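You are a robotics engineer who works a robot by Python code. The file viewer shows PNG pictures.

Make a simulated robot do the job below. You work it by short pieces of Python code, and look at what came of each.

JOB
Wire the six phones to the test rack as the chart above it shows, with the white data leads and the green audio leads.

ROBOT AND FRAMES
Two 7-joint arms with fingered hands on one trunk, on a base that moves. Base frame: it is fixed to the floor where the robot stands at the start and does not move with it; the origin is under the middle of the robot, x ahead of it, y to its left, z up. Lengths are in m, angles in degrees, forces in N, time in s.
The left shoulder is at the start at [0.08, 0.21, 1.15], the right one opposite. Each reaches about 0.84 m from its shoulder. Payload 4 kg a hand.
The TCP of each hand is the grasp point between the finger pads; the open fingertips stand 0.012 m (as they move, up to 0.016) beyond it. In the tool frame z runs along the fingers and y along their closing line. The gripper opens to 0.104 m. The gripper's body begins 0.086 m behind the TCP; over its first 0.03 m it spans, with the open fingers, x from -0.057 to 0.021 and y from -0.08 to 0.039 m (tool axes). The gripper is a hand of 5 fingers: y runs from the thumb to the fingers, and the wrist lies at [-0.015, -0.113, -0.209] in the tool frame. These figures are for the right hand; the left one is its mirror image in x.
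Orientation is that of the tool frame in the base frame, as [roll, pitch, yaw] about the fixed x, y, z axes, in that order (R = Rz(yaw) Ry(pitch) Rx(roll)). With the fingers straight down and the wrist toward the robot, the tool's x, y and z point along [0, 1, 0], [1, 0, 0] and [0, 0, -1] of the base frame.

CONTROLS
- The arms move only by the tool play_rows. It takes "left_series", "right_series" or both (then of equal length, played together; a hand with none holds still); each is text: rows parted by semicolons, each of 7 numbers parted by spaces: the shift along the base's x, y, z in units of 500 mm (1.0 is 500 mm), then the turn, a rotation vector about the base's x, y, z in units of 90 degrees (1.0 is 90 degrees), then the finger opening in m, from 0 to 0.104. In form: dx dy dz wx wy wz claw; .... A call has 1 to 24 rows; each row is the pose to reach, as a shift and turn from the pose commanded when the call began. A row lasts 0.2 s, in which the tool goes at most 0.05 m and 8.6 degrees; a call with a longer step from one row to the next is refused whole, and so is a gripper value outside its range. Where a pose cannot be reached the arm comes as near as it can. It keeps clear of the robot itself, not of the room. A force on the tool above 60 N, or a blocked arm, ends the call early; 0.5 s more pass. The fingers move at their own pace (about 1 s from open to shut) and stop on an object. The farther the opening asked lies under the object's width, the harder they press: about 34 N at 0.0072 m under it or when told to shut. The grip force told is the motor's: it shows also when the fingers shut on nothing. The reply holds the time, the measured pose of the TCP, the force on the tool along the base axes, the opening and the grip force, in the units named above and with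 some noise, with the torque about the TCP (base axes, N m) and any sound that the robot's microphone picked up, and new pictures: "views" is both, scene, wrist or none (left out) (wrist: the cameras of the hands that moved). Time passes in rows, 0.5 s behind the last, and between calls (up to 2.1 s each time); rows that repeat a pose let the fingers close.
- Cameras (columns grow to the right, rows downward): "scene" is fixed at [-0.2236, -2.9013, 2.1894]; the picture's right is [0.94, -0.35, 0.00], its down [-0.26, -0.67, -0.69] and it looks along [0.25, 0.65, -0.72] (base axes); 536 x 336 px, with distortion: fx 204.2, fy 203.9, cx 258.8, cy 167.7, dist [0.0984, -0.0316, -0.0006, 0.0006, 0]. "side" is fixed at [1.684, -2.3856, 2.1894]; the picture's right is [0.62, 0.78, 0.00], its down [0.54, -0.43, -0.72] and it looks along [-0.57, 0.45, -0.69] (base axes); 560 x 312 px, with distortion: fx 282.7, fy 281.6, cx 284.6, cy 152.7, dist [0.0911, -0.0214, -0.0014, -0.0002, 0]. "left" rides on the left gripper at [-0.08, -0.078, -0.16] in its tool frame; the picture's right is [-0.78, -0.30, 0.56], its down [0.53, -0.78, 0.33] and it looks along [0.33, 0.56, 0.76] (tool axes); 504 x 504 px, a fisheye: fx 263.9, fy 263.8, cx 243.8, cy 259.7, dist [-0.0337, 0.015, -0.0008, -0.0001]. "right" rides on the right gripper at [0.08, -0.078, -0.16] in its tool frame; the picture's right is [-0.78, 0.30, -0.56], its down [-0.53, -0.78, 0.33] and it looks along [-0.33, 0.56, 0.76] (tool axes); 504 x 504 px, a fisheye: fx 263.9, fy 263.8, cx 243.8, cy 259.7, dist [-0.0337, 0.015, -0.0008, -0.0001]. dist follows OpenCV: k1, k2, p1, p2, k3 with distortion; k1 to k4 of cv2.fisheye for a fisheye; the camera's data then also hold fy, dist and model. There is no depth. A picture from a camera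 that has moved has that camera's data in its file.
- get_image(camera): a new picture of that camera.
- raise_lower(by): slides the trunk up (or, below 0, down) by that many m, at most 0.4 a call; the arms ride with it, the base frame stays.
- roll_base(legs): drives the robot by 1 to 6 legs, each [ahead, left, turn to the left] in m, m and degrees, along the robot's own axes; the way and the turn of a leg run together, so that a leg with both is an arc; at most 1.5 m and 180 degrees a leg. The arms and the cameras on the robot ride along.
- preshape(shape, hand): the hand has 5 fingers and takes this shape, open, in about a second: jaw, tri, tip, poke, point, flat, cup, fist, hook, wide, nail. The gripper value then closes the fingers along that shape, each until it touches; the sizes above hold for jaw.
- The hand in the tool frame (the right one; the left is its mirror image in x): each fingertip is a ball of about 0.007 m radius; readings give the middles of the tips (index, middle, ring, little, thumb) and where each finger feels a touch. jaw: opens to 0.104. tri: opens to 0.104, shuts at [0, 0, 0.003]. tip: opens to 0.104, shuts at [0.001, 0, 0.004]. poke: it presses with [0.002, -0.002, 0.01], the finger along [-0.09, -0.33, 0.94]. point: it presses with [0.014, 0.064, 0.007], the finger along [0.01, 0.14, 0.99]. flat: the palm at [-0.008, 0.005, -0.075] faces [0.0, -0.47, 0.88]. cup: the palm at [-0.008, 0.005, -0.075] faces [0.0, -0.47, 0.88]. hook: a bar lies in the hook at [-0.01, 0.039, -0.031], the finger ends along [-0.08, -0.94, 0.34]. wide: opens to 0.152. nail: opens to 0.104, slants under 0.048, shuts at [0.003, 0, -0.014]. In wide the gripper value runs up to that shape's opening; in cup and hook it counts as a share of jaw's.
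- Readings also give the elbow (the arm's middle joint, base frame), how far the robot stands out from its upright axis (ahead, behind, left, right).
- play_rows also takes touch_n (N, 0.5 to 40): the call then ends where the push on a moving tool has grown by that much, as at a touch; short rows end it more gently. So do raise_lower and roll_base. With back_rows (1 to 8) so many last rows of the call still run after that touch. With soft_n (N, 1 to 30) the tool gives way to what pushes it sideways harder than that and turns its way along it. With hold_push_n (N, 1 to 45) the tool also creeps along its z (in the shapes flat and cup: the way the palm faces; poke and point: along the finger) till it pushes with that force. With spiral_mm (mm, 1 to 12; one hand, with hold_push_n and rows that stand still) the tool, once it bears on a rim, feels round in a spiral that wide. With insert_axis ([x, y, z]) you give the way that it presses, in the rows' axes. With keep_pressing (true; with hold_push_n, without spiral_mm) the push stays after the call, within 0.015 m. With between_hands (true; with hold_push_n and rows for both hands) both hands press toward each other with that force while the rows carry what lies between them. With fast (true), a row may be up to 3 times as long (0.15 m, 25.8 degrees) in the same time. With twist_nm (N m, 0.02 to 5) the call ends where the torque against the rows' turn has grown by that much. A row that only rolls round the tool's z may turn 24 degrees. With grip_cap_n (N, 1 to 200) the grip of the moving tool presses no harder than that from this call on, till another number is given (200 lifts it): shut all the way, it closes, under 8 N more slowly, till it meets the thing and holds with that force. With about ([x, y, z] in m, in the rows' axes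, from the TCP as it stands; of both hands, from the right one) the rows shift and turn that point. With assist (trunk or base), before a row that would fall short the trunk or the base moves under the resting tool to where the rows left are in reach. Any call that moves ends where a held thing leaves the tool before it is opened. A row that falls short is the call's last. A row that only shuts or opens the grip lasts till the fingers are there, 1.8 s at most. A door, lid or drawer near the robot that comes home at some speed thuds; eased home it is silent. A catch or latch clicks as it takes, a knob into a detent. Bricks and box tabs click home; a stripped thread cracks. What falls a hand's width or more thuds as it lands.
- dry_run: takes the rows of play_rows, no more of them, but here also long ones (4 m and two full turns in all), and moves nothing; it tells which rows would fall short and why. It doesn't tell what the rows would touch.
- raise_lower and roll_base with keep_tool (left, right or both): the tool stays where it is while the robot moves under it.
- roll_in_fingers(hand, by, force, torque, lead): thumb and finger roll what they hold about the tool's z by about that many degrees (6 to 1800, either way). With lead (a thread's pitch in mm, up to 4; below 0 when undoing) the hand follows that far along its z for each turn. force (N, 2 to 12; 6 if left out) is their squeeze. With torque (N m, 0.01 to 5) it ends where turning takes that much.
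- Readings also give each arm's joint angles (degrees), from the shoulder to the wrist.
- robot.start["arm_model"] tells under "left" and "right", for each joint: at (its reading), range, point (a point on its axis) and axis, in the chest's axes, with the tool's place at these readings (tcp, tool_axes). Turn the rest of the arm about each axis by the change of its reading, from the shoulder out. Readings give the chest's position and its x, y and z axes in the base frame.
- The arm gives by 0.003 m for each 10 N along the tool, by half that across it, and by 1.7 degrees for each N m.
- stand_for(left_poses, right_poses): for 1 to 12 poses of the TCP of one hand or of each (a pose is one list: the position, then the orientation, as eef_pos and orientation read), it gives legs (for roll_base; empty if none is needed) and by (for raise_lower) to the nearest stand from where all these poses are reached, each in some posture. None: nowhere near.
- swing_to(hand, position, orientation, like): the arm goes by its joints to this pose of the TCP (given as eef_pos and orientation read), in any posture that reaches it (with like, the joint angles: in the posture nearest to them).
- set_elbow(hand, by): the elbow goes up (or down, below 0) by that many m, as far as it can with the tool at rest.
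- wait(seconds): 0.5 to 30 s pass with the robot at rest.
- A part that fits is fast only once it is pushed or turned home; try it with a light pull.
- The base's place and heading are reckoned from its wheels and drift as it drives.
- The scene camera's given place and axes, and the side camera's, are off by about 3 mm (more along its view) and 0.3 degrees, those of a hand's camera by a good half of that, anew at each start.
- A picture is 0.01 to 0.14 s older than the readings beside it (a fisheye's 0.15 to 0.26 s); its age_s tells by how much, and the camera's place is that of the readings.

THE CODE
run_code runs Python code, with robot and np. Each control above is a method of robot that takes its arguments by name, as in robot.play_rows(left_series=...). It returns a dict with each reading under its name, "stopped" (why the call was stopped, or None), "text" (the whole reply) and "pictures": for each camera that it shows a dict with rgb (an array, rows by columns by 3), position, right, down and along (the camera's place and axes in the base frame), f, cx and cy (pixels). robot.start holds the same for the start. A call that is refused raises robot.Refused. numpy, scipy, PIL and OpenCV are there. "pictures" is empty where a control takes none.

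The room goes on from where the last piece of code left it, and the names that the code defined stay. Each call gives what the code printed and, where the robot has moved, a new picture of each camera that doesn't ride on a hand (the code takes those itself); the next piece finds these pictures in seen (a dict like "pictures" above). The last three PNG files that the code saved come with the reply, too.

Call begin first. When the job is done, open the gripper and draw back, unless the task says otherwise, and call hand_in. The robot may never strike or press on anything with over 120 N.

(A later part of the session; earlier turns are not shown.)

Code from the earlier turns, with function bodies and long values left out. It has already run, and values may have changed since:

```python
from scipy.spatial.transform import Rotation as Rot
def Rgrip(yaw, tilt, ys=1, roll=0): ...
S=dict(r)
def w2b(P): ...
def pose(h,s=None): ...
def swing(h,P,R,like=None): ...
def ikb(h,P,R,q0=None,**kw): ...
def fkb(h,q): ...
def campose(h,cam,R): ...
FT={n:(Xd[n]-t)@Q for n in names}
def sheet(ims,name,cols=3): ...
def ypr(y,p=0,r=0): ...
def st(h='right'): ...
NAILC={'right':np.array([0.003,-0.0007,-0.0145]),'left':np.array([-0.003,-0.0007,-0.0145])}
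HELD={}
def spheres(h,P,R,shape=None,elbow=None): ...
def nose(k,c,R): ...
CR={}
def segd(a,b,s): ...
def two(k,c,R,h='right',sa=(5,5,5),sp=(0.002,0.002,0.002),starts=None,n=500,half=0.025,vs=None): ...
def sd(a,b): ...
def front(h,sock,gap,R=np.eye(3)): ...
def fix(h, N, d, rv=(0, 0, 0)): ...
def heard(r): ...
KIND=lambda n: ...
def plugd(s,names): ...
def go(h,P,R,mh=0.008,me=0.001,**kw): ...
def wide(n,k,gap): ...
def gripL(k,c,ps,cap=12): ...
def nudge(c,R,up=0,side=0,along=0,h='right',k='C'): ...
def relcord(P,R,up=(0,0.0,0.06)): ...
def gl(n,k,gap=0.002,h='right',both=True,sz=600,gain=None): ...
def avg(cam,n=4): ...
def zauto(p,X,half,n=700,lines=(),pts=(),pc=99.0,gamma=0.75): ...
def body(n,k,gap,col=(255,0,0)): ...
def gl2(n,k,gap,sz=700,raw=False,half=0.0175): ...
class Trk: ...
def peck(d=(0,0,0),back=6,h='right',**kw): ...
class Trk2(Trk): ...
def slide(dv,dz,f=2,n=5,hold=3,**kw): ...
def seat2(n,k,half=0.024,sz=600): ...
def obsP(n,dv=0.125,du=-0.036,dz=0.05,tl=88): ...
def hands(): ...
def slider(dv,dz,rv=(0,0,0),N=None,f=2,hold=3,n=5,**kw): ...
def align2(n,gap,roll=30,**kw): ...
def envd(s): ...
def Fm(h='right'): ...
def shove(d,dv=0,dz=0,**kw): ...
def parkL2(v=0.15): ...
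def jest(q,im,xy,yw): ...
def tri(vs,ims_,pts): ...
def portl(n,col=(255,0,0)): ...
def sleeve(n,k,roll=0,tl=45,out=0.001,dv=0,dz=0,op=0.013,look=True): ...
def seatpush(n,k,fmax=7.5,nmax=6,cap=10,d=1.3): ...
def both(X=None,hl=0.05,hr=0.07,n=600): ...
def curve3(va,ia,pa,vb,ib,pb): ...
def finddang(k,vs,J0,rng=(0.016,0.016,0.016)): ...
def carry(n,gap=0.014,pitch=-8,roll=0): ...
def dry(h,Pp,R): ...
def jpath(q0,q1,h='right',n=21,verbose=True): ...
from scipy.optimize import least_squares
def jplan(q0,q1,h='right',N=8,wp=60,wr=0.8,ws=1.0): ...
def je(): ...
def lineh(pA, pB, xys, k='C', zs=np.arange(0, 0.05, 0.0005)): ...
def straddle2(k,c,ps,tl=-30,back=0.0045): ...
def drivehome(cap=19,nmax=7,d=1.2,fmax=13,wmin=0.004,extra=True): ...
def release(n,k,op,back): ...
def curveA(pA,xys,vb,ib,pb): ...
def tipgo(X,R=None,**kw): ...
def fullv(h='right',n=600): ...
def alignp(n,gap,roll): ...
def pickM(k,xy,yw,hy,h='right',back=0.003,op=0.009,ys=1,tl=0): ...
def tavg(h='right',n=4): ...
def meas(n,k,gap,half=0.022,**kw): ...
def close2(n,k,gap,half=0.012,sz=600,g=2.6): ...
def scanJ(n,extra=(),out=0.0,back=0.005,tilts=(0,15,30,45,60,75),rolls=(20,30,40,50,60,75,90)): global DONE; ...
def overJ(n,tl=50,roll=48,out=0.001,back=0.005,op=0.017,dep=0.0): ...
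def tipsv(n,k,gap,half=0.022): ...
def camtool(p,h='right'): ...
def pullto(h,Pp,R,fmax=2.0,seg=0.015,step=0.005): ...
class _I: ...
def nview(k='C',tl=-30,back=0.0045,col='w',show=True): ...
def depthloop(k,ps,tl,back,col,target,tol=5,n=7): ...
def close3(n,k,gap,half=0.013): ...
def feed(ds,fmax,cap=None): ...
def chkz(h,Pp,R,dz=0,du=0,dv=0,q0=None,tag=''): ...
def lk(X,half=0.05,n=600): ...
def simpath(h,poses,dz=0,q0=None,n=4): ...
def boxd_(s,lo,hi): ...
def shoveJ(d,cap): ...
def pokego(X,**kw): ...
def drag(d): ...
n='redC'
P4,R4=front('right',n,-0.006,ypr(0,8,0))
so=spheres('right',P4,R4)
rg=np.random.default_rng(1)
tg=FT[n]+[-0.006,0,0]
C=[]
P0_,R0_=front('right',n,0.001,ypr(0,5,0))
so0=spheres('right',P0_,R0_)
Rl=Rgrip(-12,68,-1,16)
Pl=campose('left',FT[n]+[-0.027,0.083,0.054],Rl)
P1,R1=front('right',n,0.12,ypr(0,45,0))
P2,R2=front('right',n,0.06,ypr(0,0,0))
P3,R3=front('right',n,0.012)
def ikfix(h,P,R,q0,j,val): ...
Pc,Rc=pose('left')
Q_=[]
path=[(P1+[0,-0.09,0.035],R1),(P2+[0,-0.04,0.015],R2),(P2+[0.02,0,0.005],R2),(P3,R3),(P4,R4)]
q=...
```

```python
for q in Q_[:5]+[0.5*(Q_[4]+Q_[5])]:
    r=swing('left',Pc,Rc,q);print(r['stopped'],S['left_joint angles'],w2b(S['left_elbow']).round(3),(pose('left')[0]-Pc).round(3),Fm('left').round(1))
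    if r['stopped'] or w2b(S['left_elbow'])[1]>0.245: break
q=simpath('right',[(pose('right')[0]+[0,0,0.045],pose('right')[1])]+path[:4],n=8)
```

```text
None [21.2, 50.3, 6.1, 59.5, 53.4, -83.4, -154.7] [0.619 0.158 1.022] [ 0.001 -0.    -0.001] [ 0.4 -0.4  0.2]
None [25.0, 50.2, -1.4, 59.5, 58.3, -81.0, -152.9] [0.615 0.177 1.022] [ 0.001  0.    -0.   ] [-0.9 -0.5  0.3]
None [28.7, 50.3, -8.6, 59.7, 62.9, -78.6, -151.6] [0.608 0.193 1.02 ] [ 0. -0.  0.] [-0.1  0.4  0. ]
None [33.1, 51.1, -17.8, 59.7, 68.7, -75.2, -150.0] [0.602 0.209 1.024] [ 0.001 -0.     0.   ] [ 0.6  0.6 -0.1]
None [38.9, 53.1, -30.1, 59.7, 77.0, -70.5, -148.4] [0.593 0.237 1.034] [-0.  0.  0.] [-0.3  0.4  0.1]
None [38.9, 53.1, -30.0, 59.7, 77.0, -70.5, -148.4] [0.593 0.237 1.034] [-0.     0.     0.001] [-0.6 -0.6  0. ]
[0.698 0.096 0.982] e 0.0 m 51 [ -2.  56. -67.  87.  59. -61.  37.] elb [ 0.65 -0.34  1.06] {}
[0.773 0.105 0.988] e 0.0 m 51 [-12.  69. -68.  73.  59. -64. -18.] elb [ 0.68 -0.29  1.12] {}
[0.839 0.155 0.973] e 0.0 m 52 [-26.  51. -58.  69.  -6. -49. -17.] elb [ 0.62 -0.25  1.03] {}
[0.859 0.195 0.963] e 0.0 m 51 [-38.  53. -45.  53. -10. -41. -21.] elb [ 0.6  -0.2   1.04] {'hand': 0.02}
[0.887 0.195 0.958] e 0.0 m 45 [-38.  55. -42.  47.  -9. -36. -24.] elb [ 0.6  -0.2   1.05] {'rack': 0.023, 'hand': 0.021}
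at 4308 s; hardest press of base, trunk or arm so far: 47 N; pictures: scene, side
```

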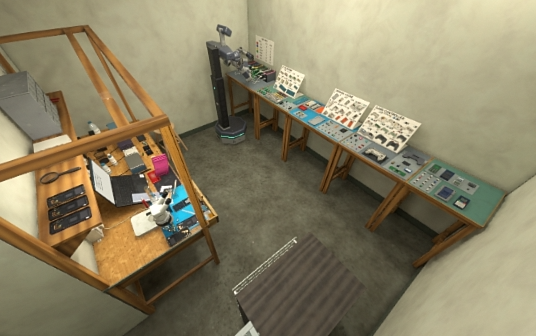

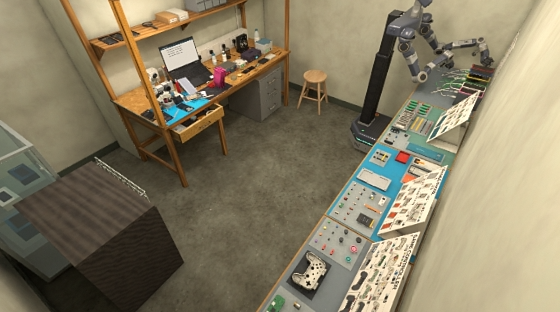

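```python
ims=[]
k,ct,Rt_=HELD['right'];Pn=NAILC['right'];Qp=Rt_@ypr(0,-6,0)@Rt_.T;HELD['right']=[k,Pn+Qp@(ct-Pn),Qp@Rt_]
P1,R1=front('right',n,0.12,ypr(0,45,0));P2,R2=front('right',n,0.06,ypr(0,0,0));P3,R3=front('right',n,0.012)
P,R=pose('right');go('right',P+[0,0,0.045],R,step=0.015);st()
go('right',P1+[0,-0.09,0.035],R1,step=0.012,astep=5);st()
go('right',P2+[0,-0.04,0.018],R2,step=0.012,astep=5);st()
go('right',P2+[0.025,-0.002,0.005],R2,step=0.01);st()
go('right',P3,R3,step=0.006,hold=1);st();print(hands(),w2b(S['left_elbow']).round(3))
gl2(n,'C',0.012,sz=600,half=0.022,raw=True)
sheet(ims,'a.png',2)
```

```text
p [0.699  0.0974 0.984 ] F [-0.4 -0.2  0.9] w 0.0072 gf 10.0 tips [0.0026, 0.0099, -0.013] [0.0044, -0.0127, -0.0154] touch [[0.0018, 0.0045, -0.0113], None, None, None, [0.003, -0.0073, -0.012]]
  p [0.7721 0.1043 0.9876] F [-0.7  0.2  0.4] w 0.0076 gf 9.6 tips [0.0026, 0.0099, -0.013] [0.0034, -0.0132, -0.0144] touch [[0.001, 0.0046, -0.0105], None, None, None, [0.0016, -0.007, -0.012]]
  p [0.8369 0.1554 0.9742] F [ 0.3  0.  -0.7] w 0.0076 gf 10.0 tips [0.0026, 0.0099, -0.013] [0.0034, -0.0132, -0.0144] touch [[0.0005, 0.004, -0.0097], None, None, None, [0.0008, -0.0069, -0.012]]
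  p [0.864  0.1928 0.9596] F [-0.6  0.1 -0.3] w 0.0076 gf 9.6 tips [0.0026, 0.0099, -0.013] [0.0034, -0.0132, -0.0144] touch [[0.0009, 0.0052, -0.0099], None, None, None, [0.0009, -0.007, -0.0117]]
  p [0.8857 0.1925 0.9568] F [0.2 0.3 0.3] w 0.0076 gf 9.8 tips [0.0026, 0.0099, -0.013] [0.0034, -0.0132, -0.0144] touch [[0.0007, 0.0055, -0.0103], None, None, None, [0.0006, -0.0064, -0.0121]]
0.038 [0.593 0.237 1.034]
  reg True True
  p [0.8857 0.1925 0.9567] F [-0.4 -0.1 -0.4] w 0.0076 gf 10.3 tips [0.0026, 0.0099, -0.013] [0.0034, -0.0132, -0.0144] touch [[0.0016, 0.0049, -0.0102], None, None, None, [0.0012, -0.0062, -0.0122]]
at 4318 s; hardest press of base, trunk or arm so far: 47 N; pictures: scene, side, a.png
```

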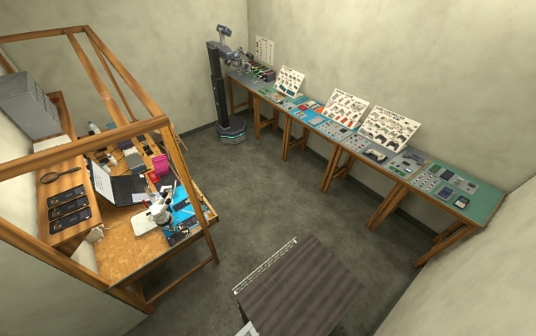

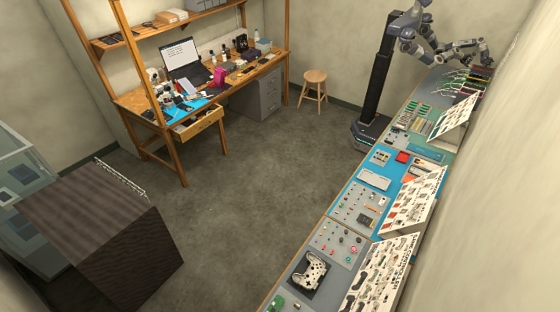

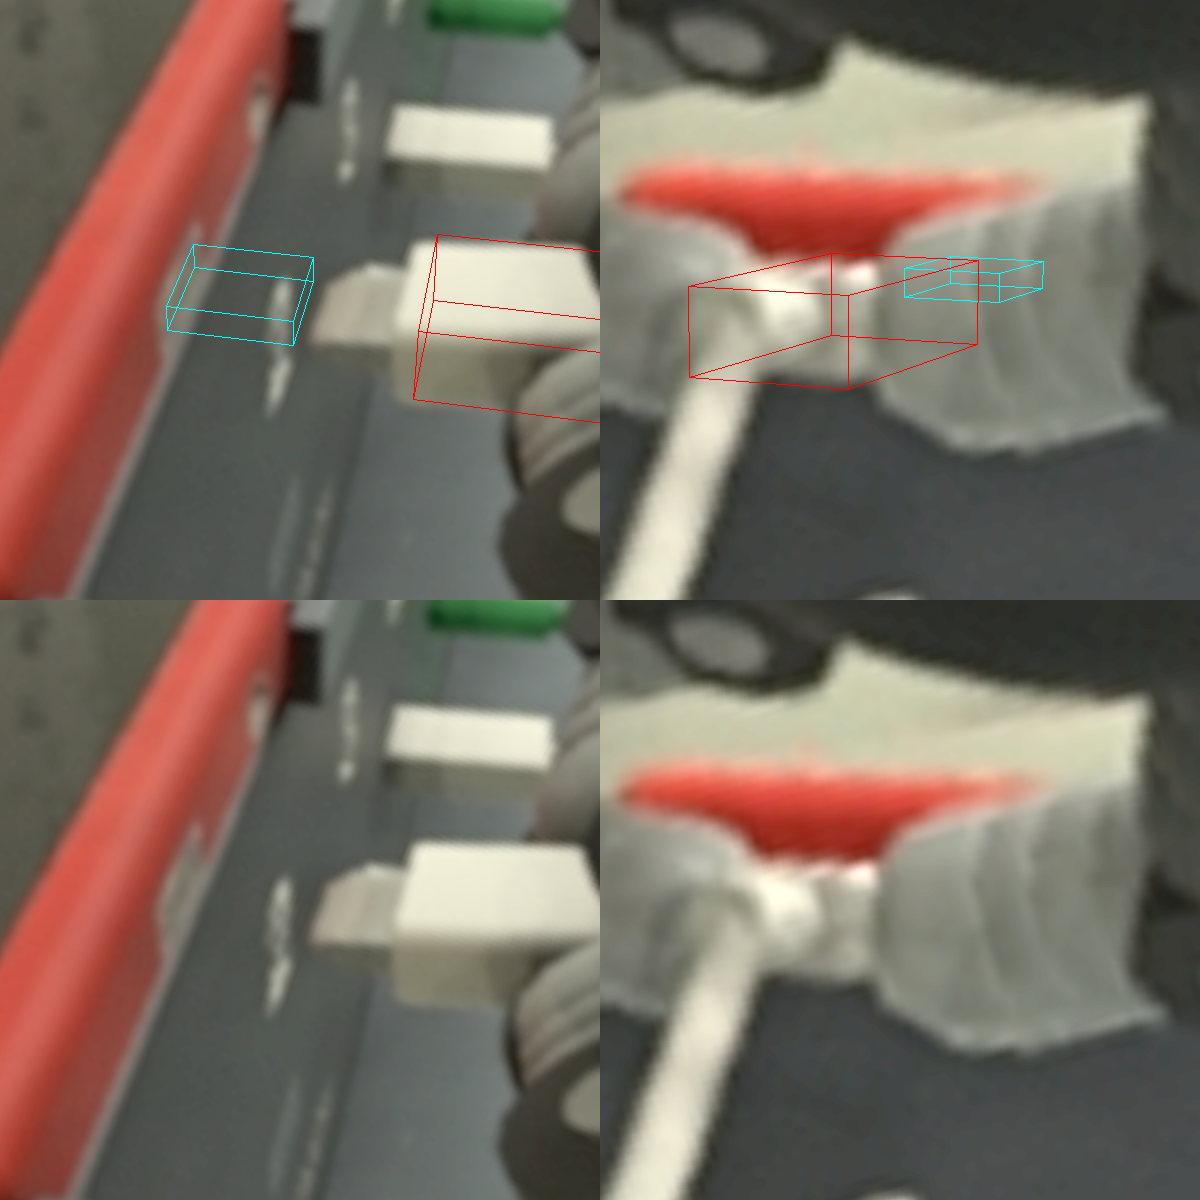

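```python
ims=[]
c,R=two('C',None,None,n=600,half=0.02,vs=[gl.p,gl.q],starts=[((0,0,0),(0,0,0)),((0.001,0,0),(0,5,0)),((0.001,-0.001,0),(0,7,2))])
sheet(ims,'a.png',2)
```

```text
fit C c [0.877  0.1938 0.9621] ypr [0.1 3.5 1.2] score 21.5 inl 43 / 56
   nose [0.8944 0.1938 0.9611] in tool [-0.5  1.  -9. ]
at 4318 s; hardest press of base, trunk or arm so far: 47 N; pictures: a.png
```

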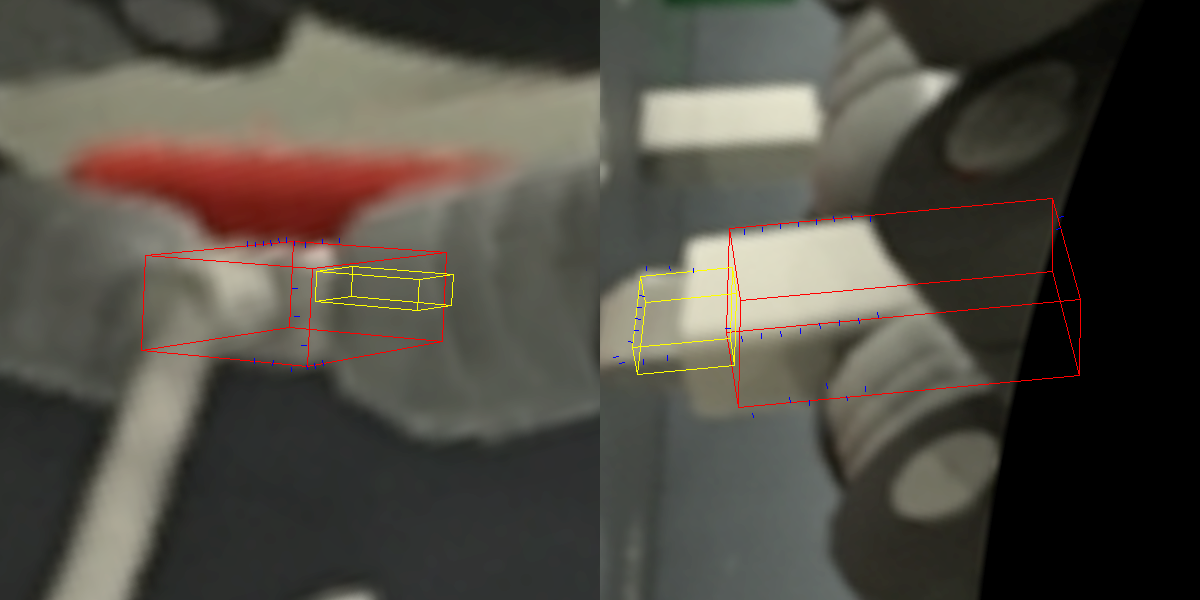

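```python
ims=[]
c,R=two('C',c+[0.003,0,-0.0002],R,n=600,half=0.02,vs=[gl.p,gl.q],starts=[((0,0,0),(0,0,0)),((0,0.0005,0),(0,1,0))])
sheet(ims,'a.png',2)
```

```text
fit C c [0.8799 0.194  0.9618] ypr [0.  4.6 2. ] score 28.5 inl 48 / 66
   nose [0.8972 0.194  0.9605] in tool [-1.9  1.2 -6.6]
at 4318 s; hardest press of base, trunk or arm so far: 47 N; pictures: a.png
```

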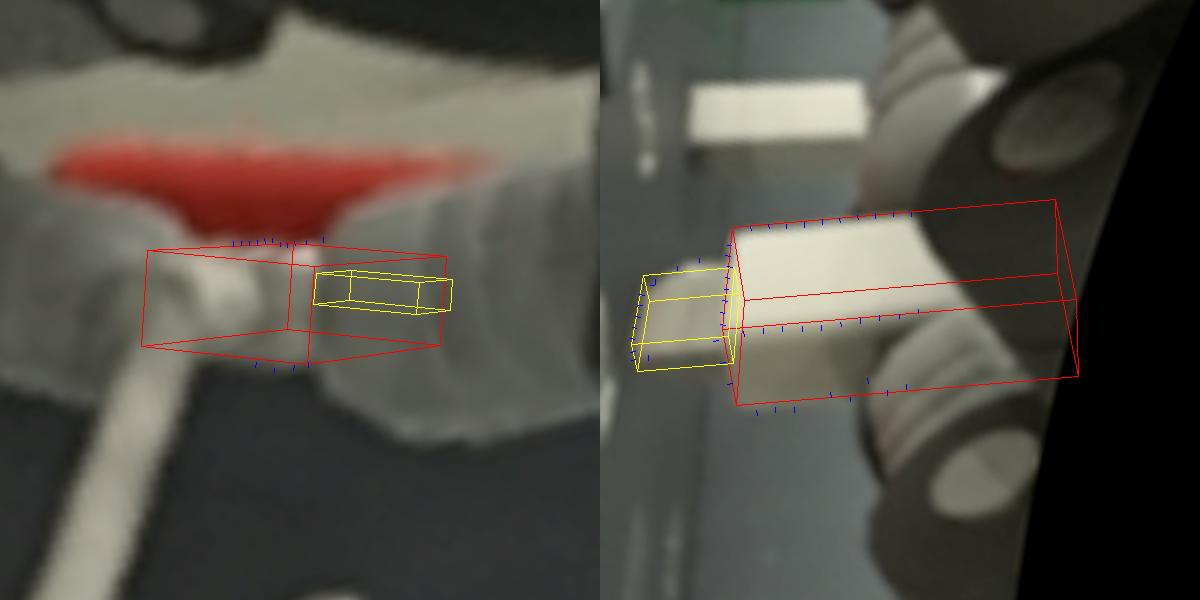

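```python
ims=[]
fix('right',nose('C',c,R),(8.2,0.7,1.3),(-1.5,-3.8,0))
gl2(n,'C',0.0023,sz=600,half=0.016,raw=True)
c,R=two('C',None,None,n=600,half=0.02,vs=[gl.p,gl.q])
sheet(ims,'a.png',2)
```

```text
reg True True
  p [0.8959 0.1949 0.9597] F [-0.4  0.3 -0.4] w 0.0076 gf 10.4 tips [0.0026, 0.0099, -0.013] [0.0034, -0.0132, -0.0144] touch [[0.0005, 0.0049, -0.0104], None, None, None, [0.0012, -0.0064, -0.0125]]
fit C c [0.8897 0.1992 0.9661] ypr [-0.6  1.4  0.5] score 25.6 inl 53 / 64
   nose [0.9071 0.199  0.9656] in tool [-2.3  3.3 -7.8]
at 4321 s; hardest press of base, trunk or arm so far: 47 N; pictures: scene, side, a.png
```

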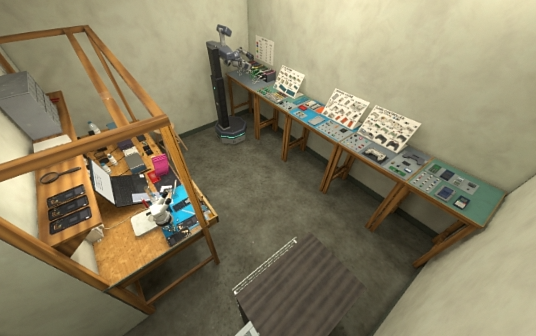

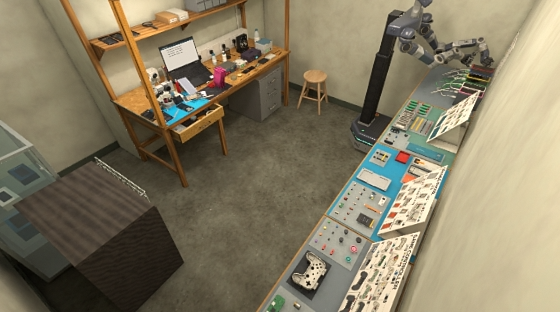

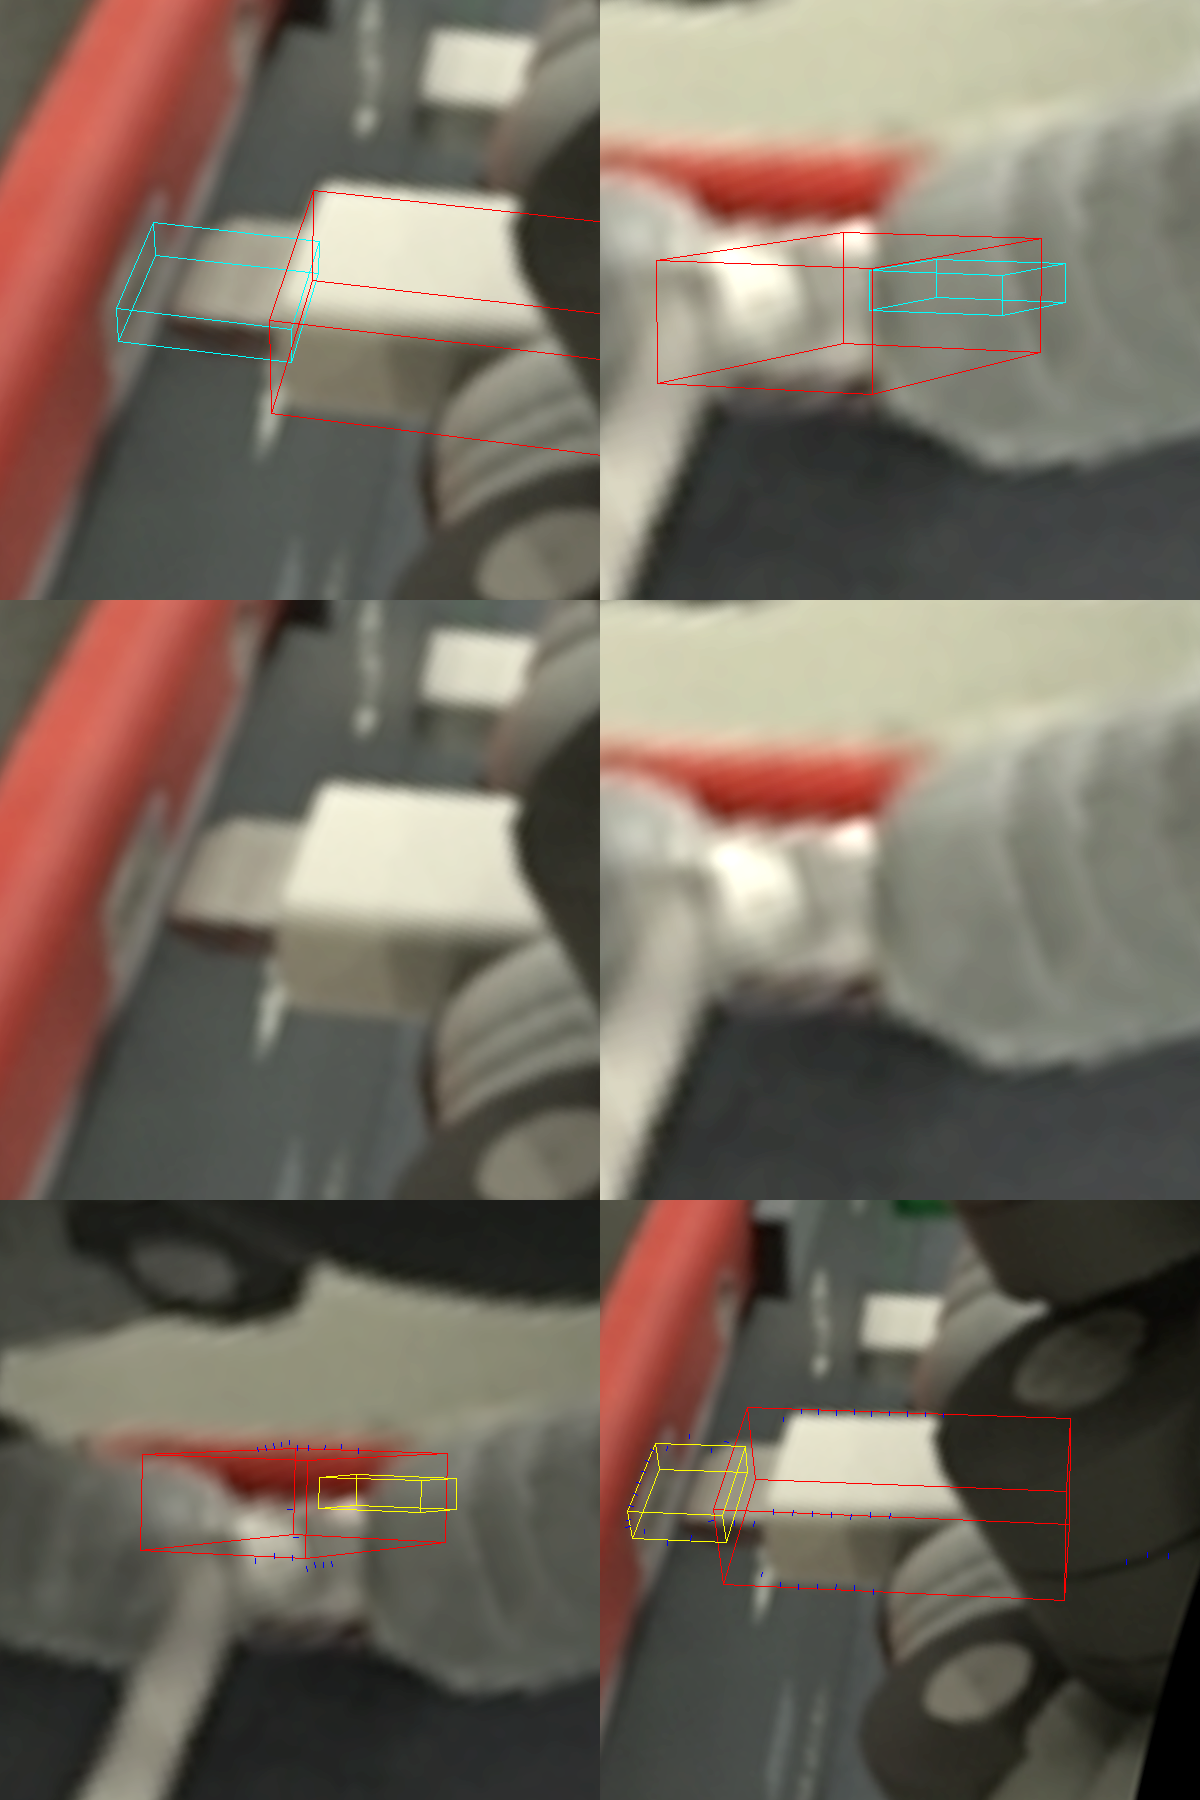

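```python
ims=[]
shove(2.0,0,-0.5)
gl2(n,'C',0.001,sz=600,half=0.014,raw=True)
sheet(ims,'a.png',2)
```

```text
shove 2.0 F [-0.6  0.1  0.1] w 0.0076 gf 9.8  [[0.0004, 0.0055, -0.0096], [0.0009, -0.007, -0.0099]]
  reg True True
  p [0.8969 0.1933 0.959 ] F [-1.   0.3  0. ] w 0.0076 gf 9.6 tips [0.0026, 0.0099, -0.013] [0.0034, -0.0132, -0.0144] touch [[-0.0001, 0.0049, -0.008], None, None, None, [0.0009, -0.0066, -0.0103]]
at 4323 s; hardest press of base, trunk or arm so far: 47 N; pictures: scene, side, a.png
```

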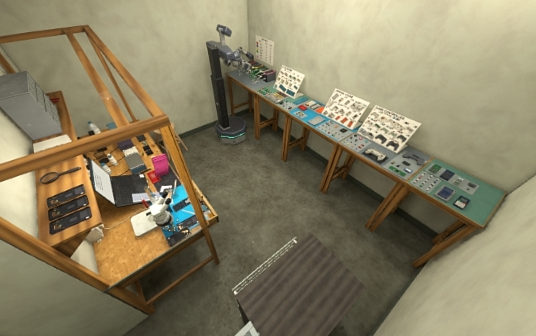

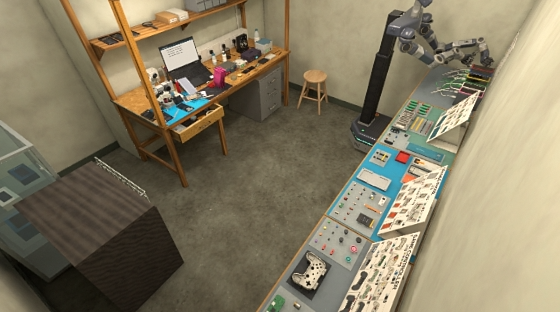

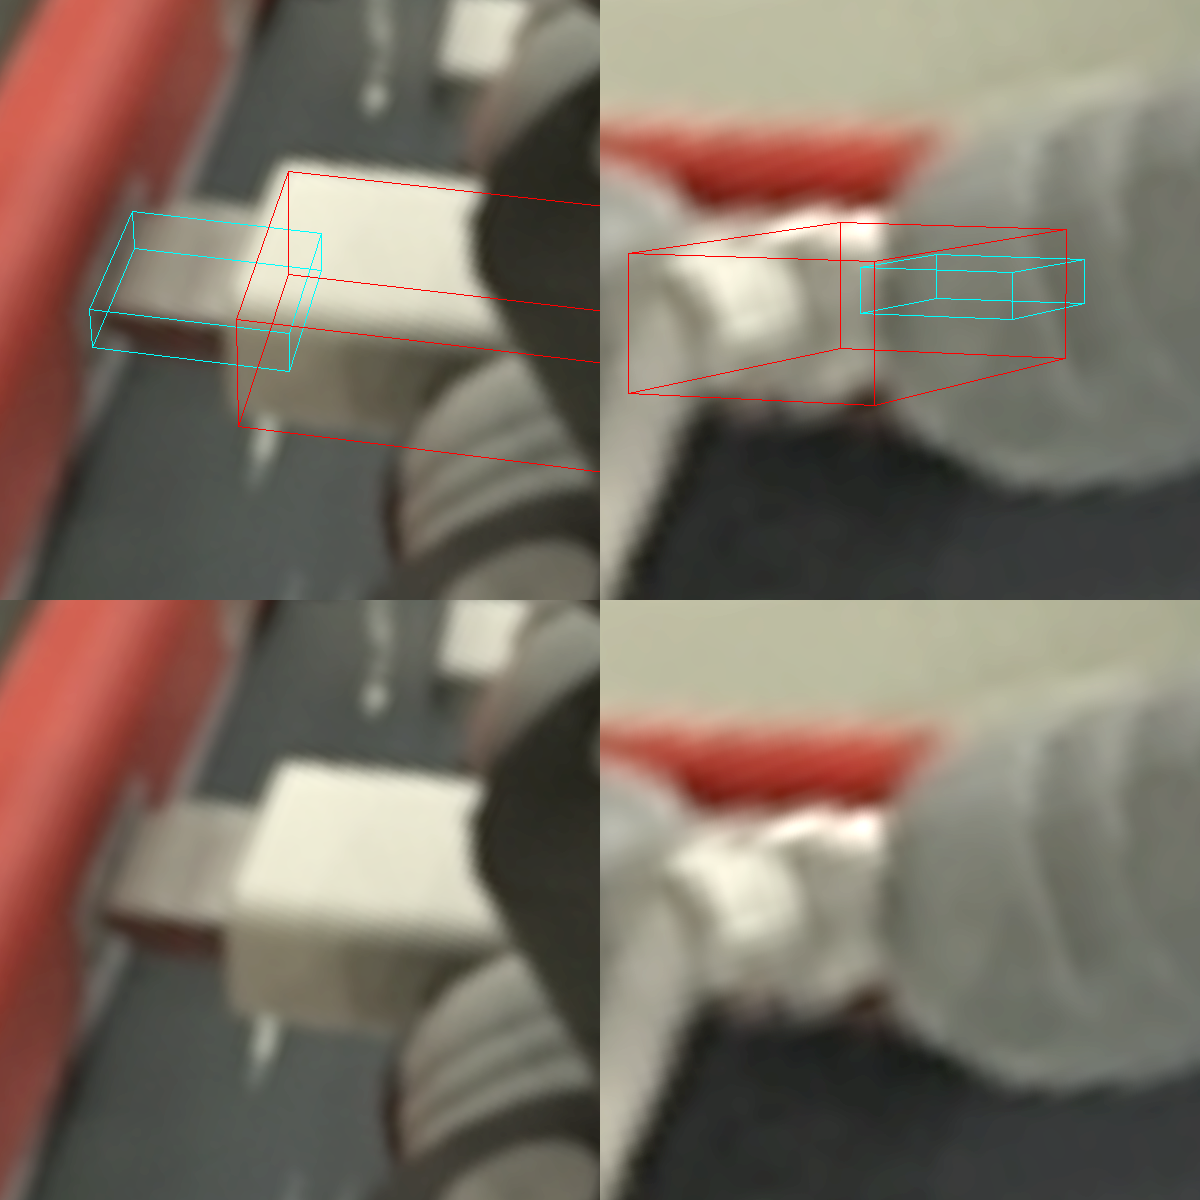

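```python
ims=[]
shove(-1.3,0,0)
fix('right',FT[n]+[-0.029,0,0],(0,0,-0.1),(0,1.2,0))
gl2(n,'C',0.0015,sz=600,half=0.014)
for d in (1.1,1.0,1.0):
    r=shove(d)
    if Fm()[0]<-1.8: break
gl2(n,'C',-0.001,sz=600,half=0.014)
sheet(ims,'a.png',2)
```

```text
shove -1.3 F [-0.1  0.1  0.1] w 0.0076 gf 9.6  [[-0.0003, 0.005, -0.0091], [0.0009, -0.0065, -0.0101]]
  reg True True
  p [0.8955 0.1928 0.9581] F [ 0.1  0.1 -0.2] w 0.0075 gf 10.7 tips [0.0026, 0.0099, -0.013] [0.0034, -0.0132, -0.0144] touch [[-0.0001, 0.005, -0.0104], None, None, None, [0.0002, -0.0071, -0.0097]]
  shove 1.1 F [-0.3  0.3 -0. ] w 0.0075 gf 9.9  [[0.0011, 0.0049, -0.0099], [0.0006, -0.0069, -0.0104]]
  shove 1.0 F [-1.1 -0.2 -0.1] w 0.0075 gf 10.0  [[0.0011, 0.0054, -0.01], [0.0004, -0.0076, -0.0099]]
  shove 1.0 F [-1.9  0.4 -0.2] w 0.0075 gf 10.0  [[0.0011, 0.0051, -0.0104], [0.0008, -0.0073, -0.01]]
  reg True True
  p [0.8975 0.1933 0.958 ] F [-1.5  0.3 -0.2] w 0.0075 gf 10.0 tips [0.0037, 0.0098, -0.013] [0.0039, -0.0128, -0.0151] touch [[0.0011, 0.005, -0.0093], None, None, None, [0.0009, -0.0072, -0.0104]]
at 4331 s; hardest press of base, trunk or arm so far: 47 N; pictures: scene, side, a.png
```

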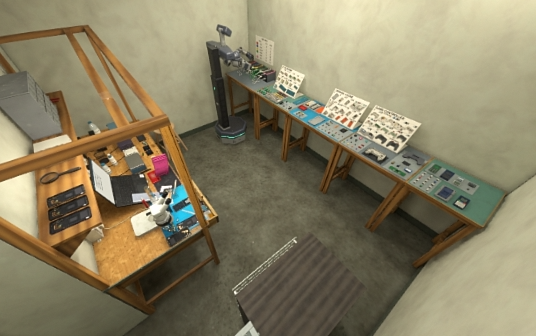

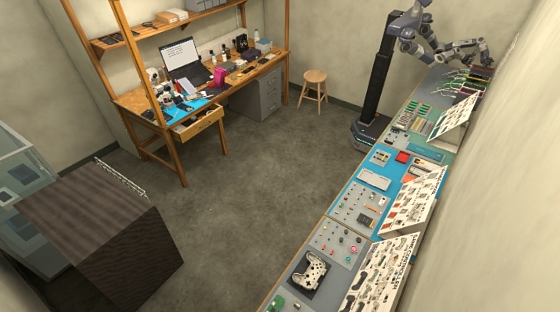

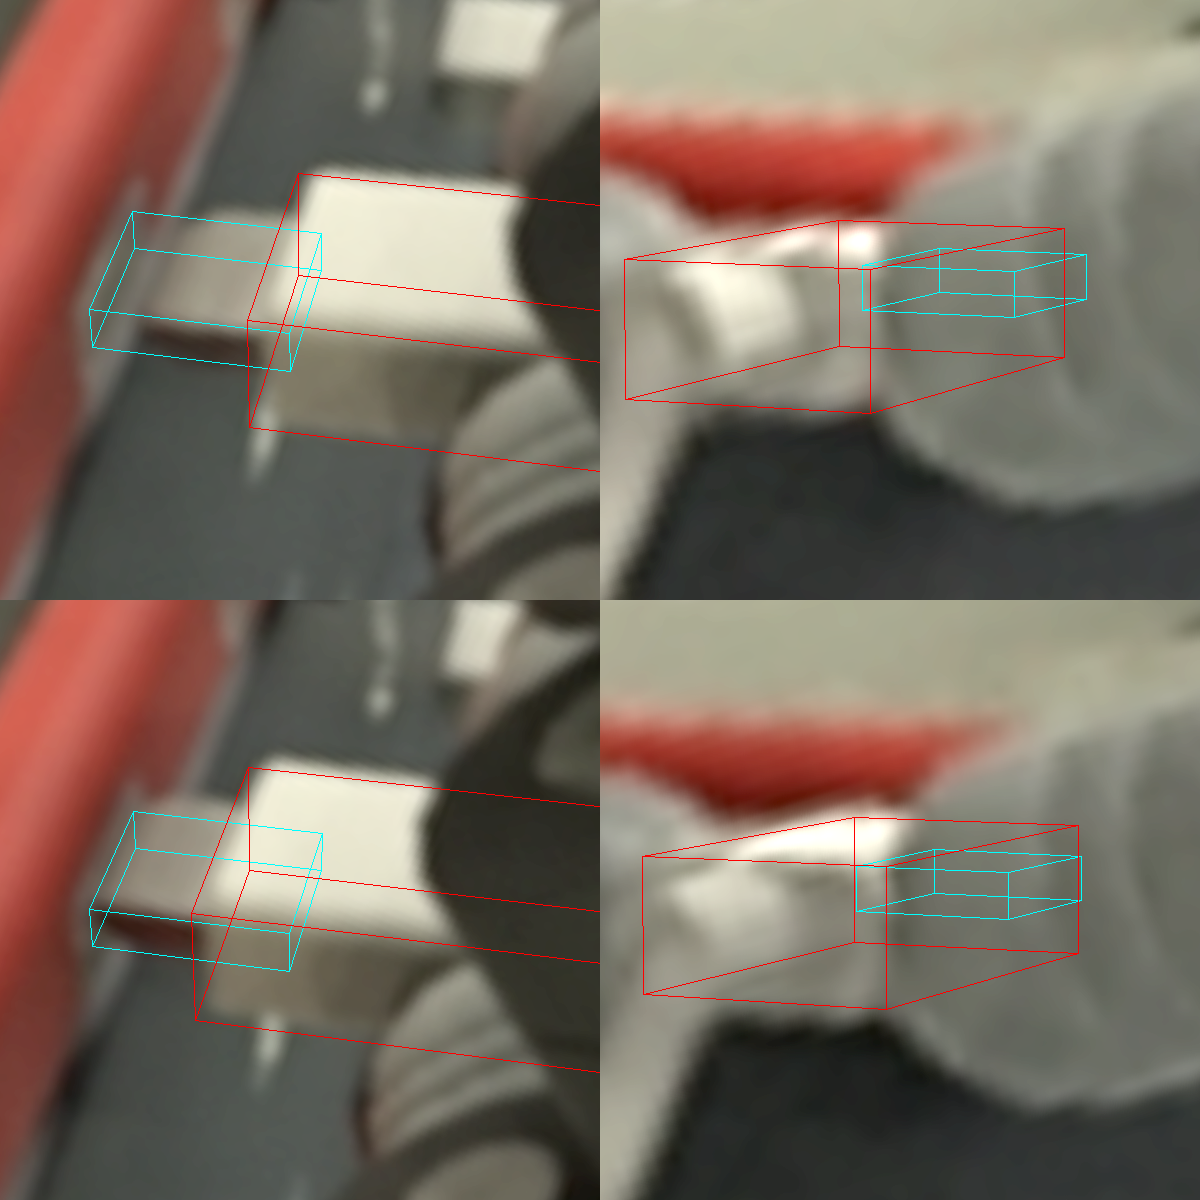

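```python
ims=[]
r=slider(0.2,0.2,(0,2.2,0),FT[n]+[-0.027,0,0],f=2.5,n=6);st();print(heard(r))
gl2(n,'C',-0.002,sz=600,half=0.014,raw=True)
sheet(ims,'a.png',2)
```

```text
p [0.8979 0.195  0.9583] F [-2.7  0.3  0.6] w 0.0074 gf 9.9 tips [0.0037, 0.0098, -0.013] [0.0039, -0.0128, -0.0151] touch [[0.0008, 0.0045, -0.0105], None, None, None, [0.0006, -0.007, -0.0098]]
False
  reg True True
  p [0.8979 0.195  0.9583] F [-3.1  0.3  0.8] w 0.0074 gf 9.4 tips [0.0037, 0.0098, -0.013] [0.0039, -0.0128, -0.0151] touch [[0.0009, 0.0054, -0.0102], None, None, None, [0.0014, -0.0072, -0.0099]]
at 4334 s; hardest press of base, trunk or arm so far: 47 N; pictures: scene, side, a.png
```

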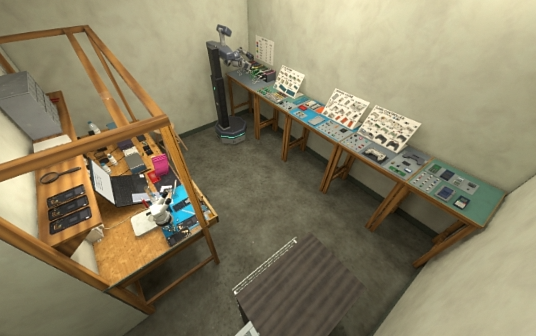

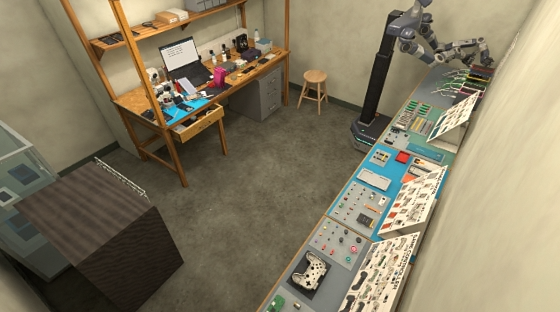

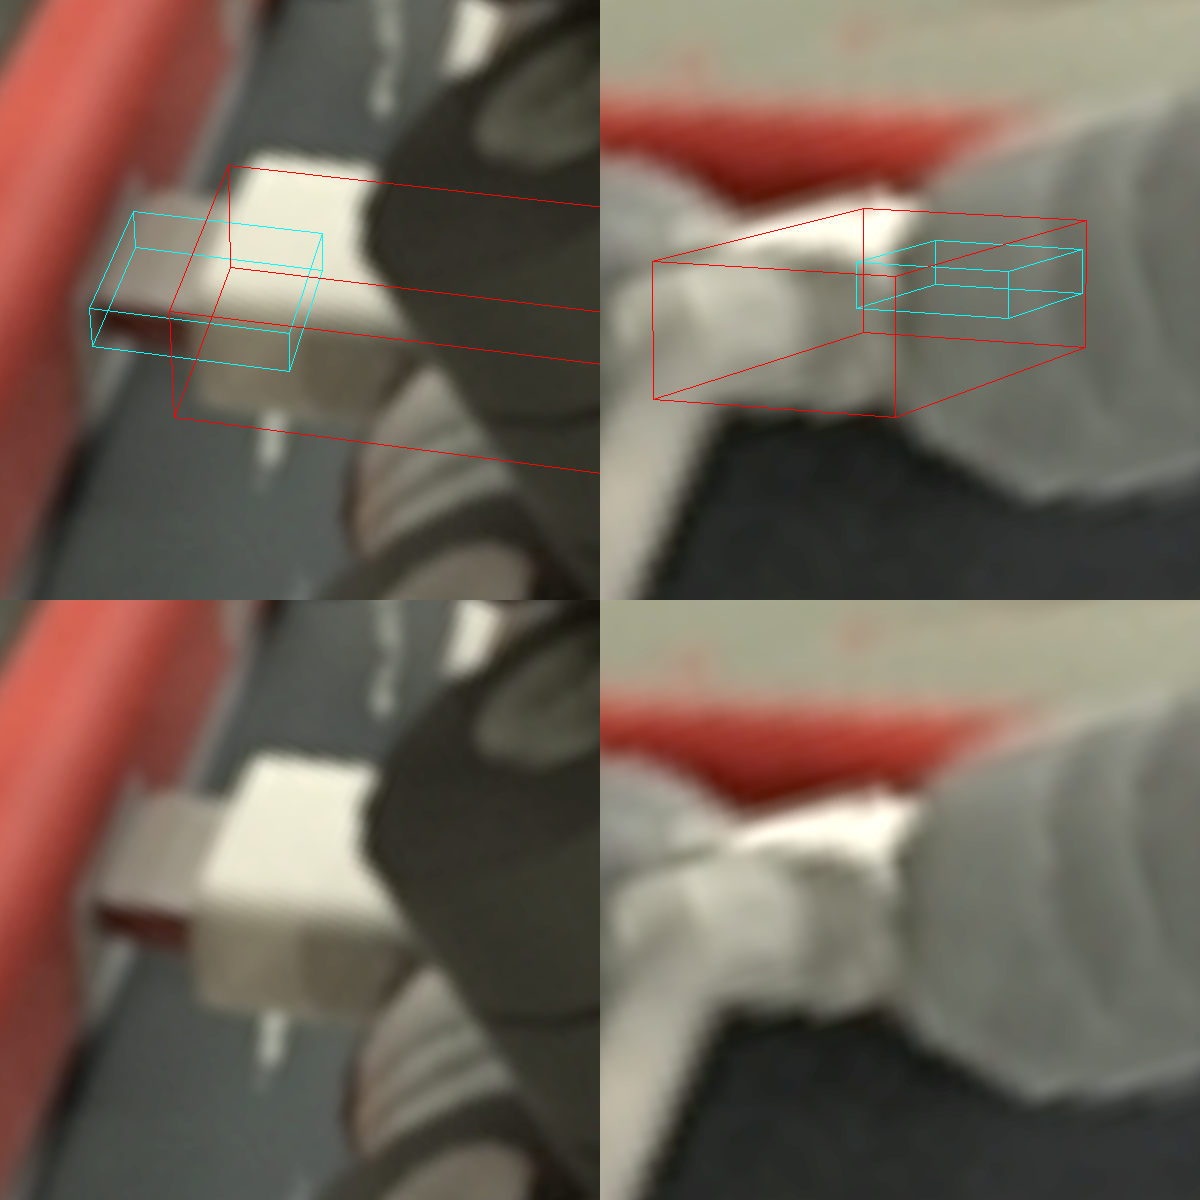

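```python
ims=[]
r=slider(0.2,0.0,(0,1.5,0),FT[n]+[-0.024,0,0],f=5,n=6,grip_cap_n=14);st();print(heard(r))
gl2(n,'C',-0.003,sz=600,half=0.014,raw=True)
sheet(ims,'a.png',2);print(hands())
```

```text
p [0.9013 0.1935 0.9569] F [-4.5 -1.6  1.1] w 0.007 gf 14.1 tips [0.0058, 0.0095, -0.0127] [0.0039, -0.0128, -0.0151] touch [[0.0027, 0.0056, -0.0096], None, None, None, [0.0024, -0.0082, -0.0095]]
False
  reg True True
  p [0.9014 0.1937 0.9569] F [-3.3 -0.4  1.4] w 0.007 gf 14.4 tips [0.0058, 0.0095, -0.0127] [0.0039, -0.0128, -0.0151] touch [[0.0032, 0.0054, -0.01], None, None, None, [0.0011, -0.0074, -0.0107]]
0.029
at 4337 s; hardest press of base, trunk or arm so far: 47 N; pictures: scene, side, a.png
```

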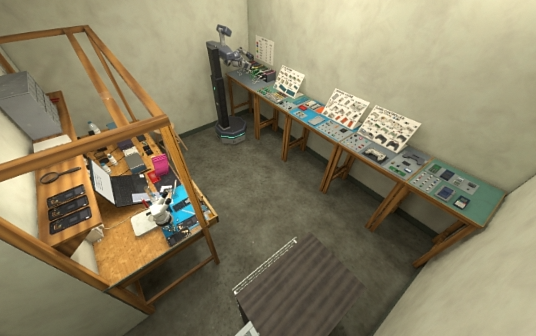

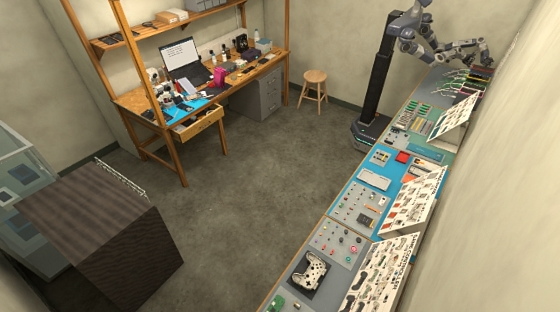

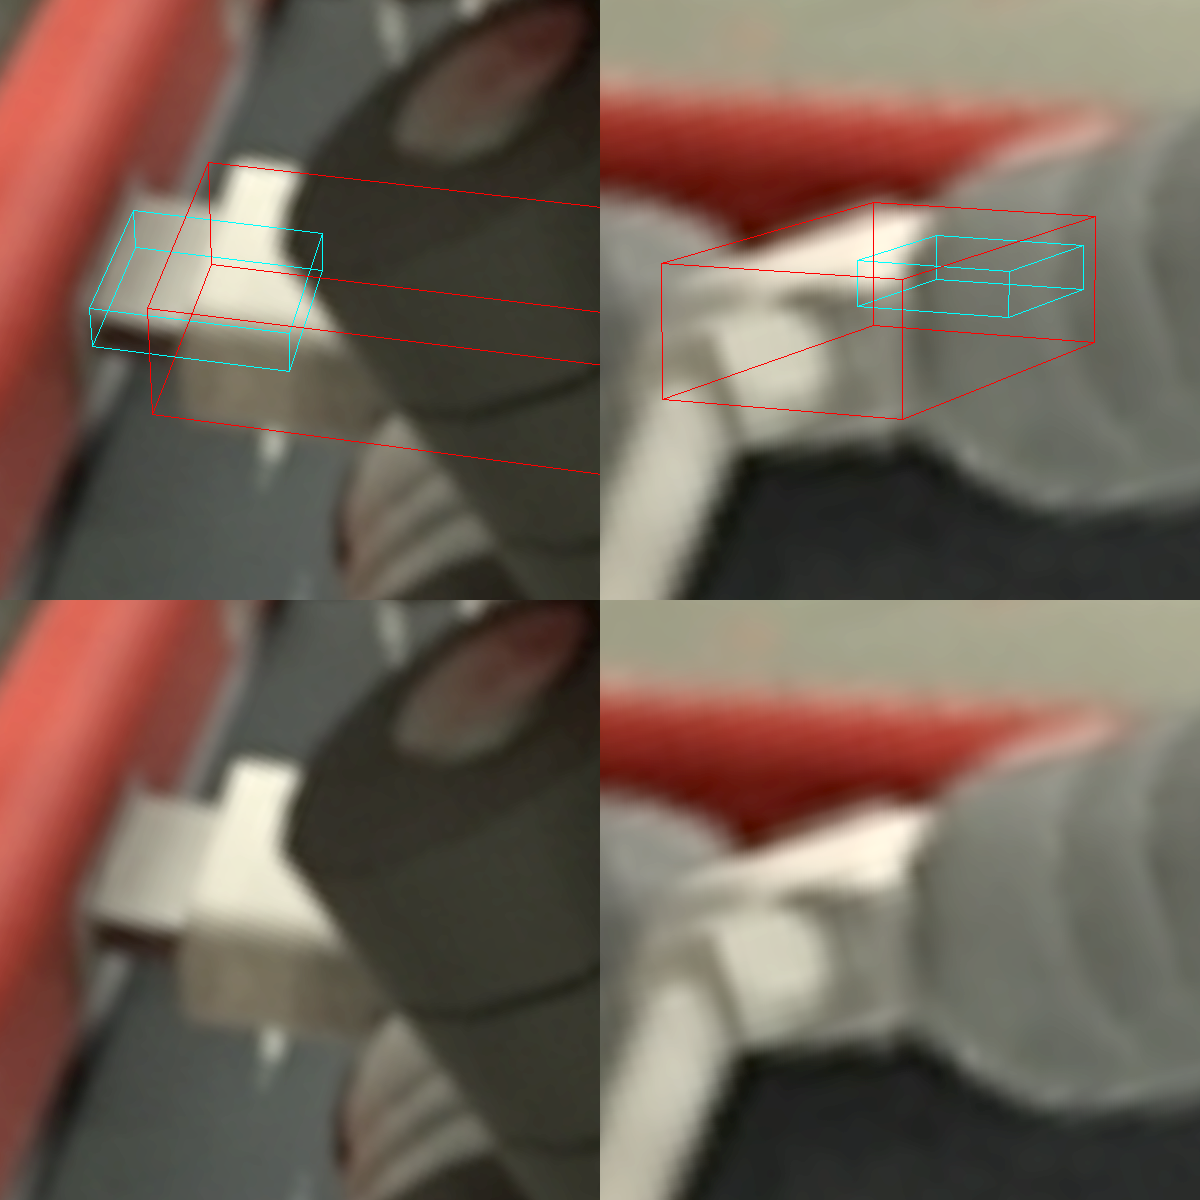

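```python
ims=[]
r=slider(0.0,1.0,(6,0,0),FT[n]+[-0.015,0,0],f=4,n=8);st();print(heard(r))
gl2(n,'C',-0.003,sz=600,half=0.014,raw=True)
sheet(ims,'a.png',2);print(hands())
```

```text
p [0.9018 0.1951 0.9593] F [-3.6 -0.9  0.3] w 0.0068 gf 13.8 tips [0.0058, 0.0095, -0.0127] [0.0042, -0.0131, -0.0153] touch [[0.0045, 0.0049, -0.011], None, None, None, [0.0032, -0.0068, -0.01]]
False
  reg True True
  p [0.9018 0.1951 0.9593] F [-3.5 -0.1 -0.2] w 0.0068 gf 14.3 tips [0.0058, 0.0095, -0.0127] [0.0042, -0.0131, -0.0153] touch [[0.0038, 0.0051, -0.0108], None, None, None, [0.0028, -0.0065, -0.0103]]
0.033
at 4340 s; hardest press of base, trunk or arm so far: 47 N; pictures: scene, side, a.png
```

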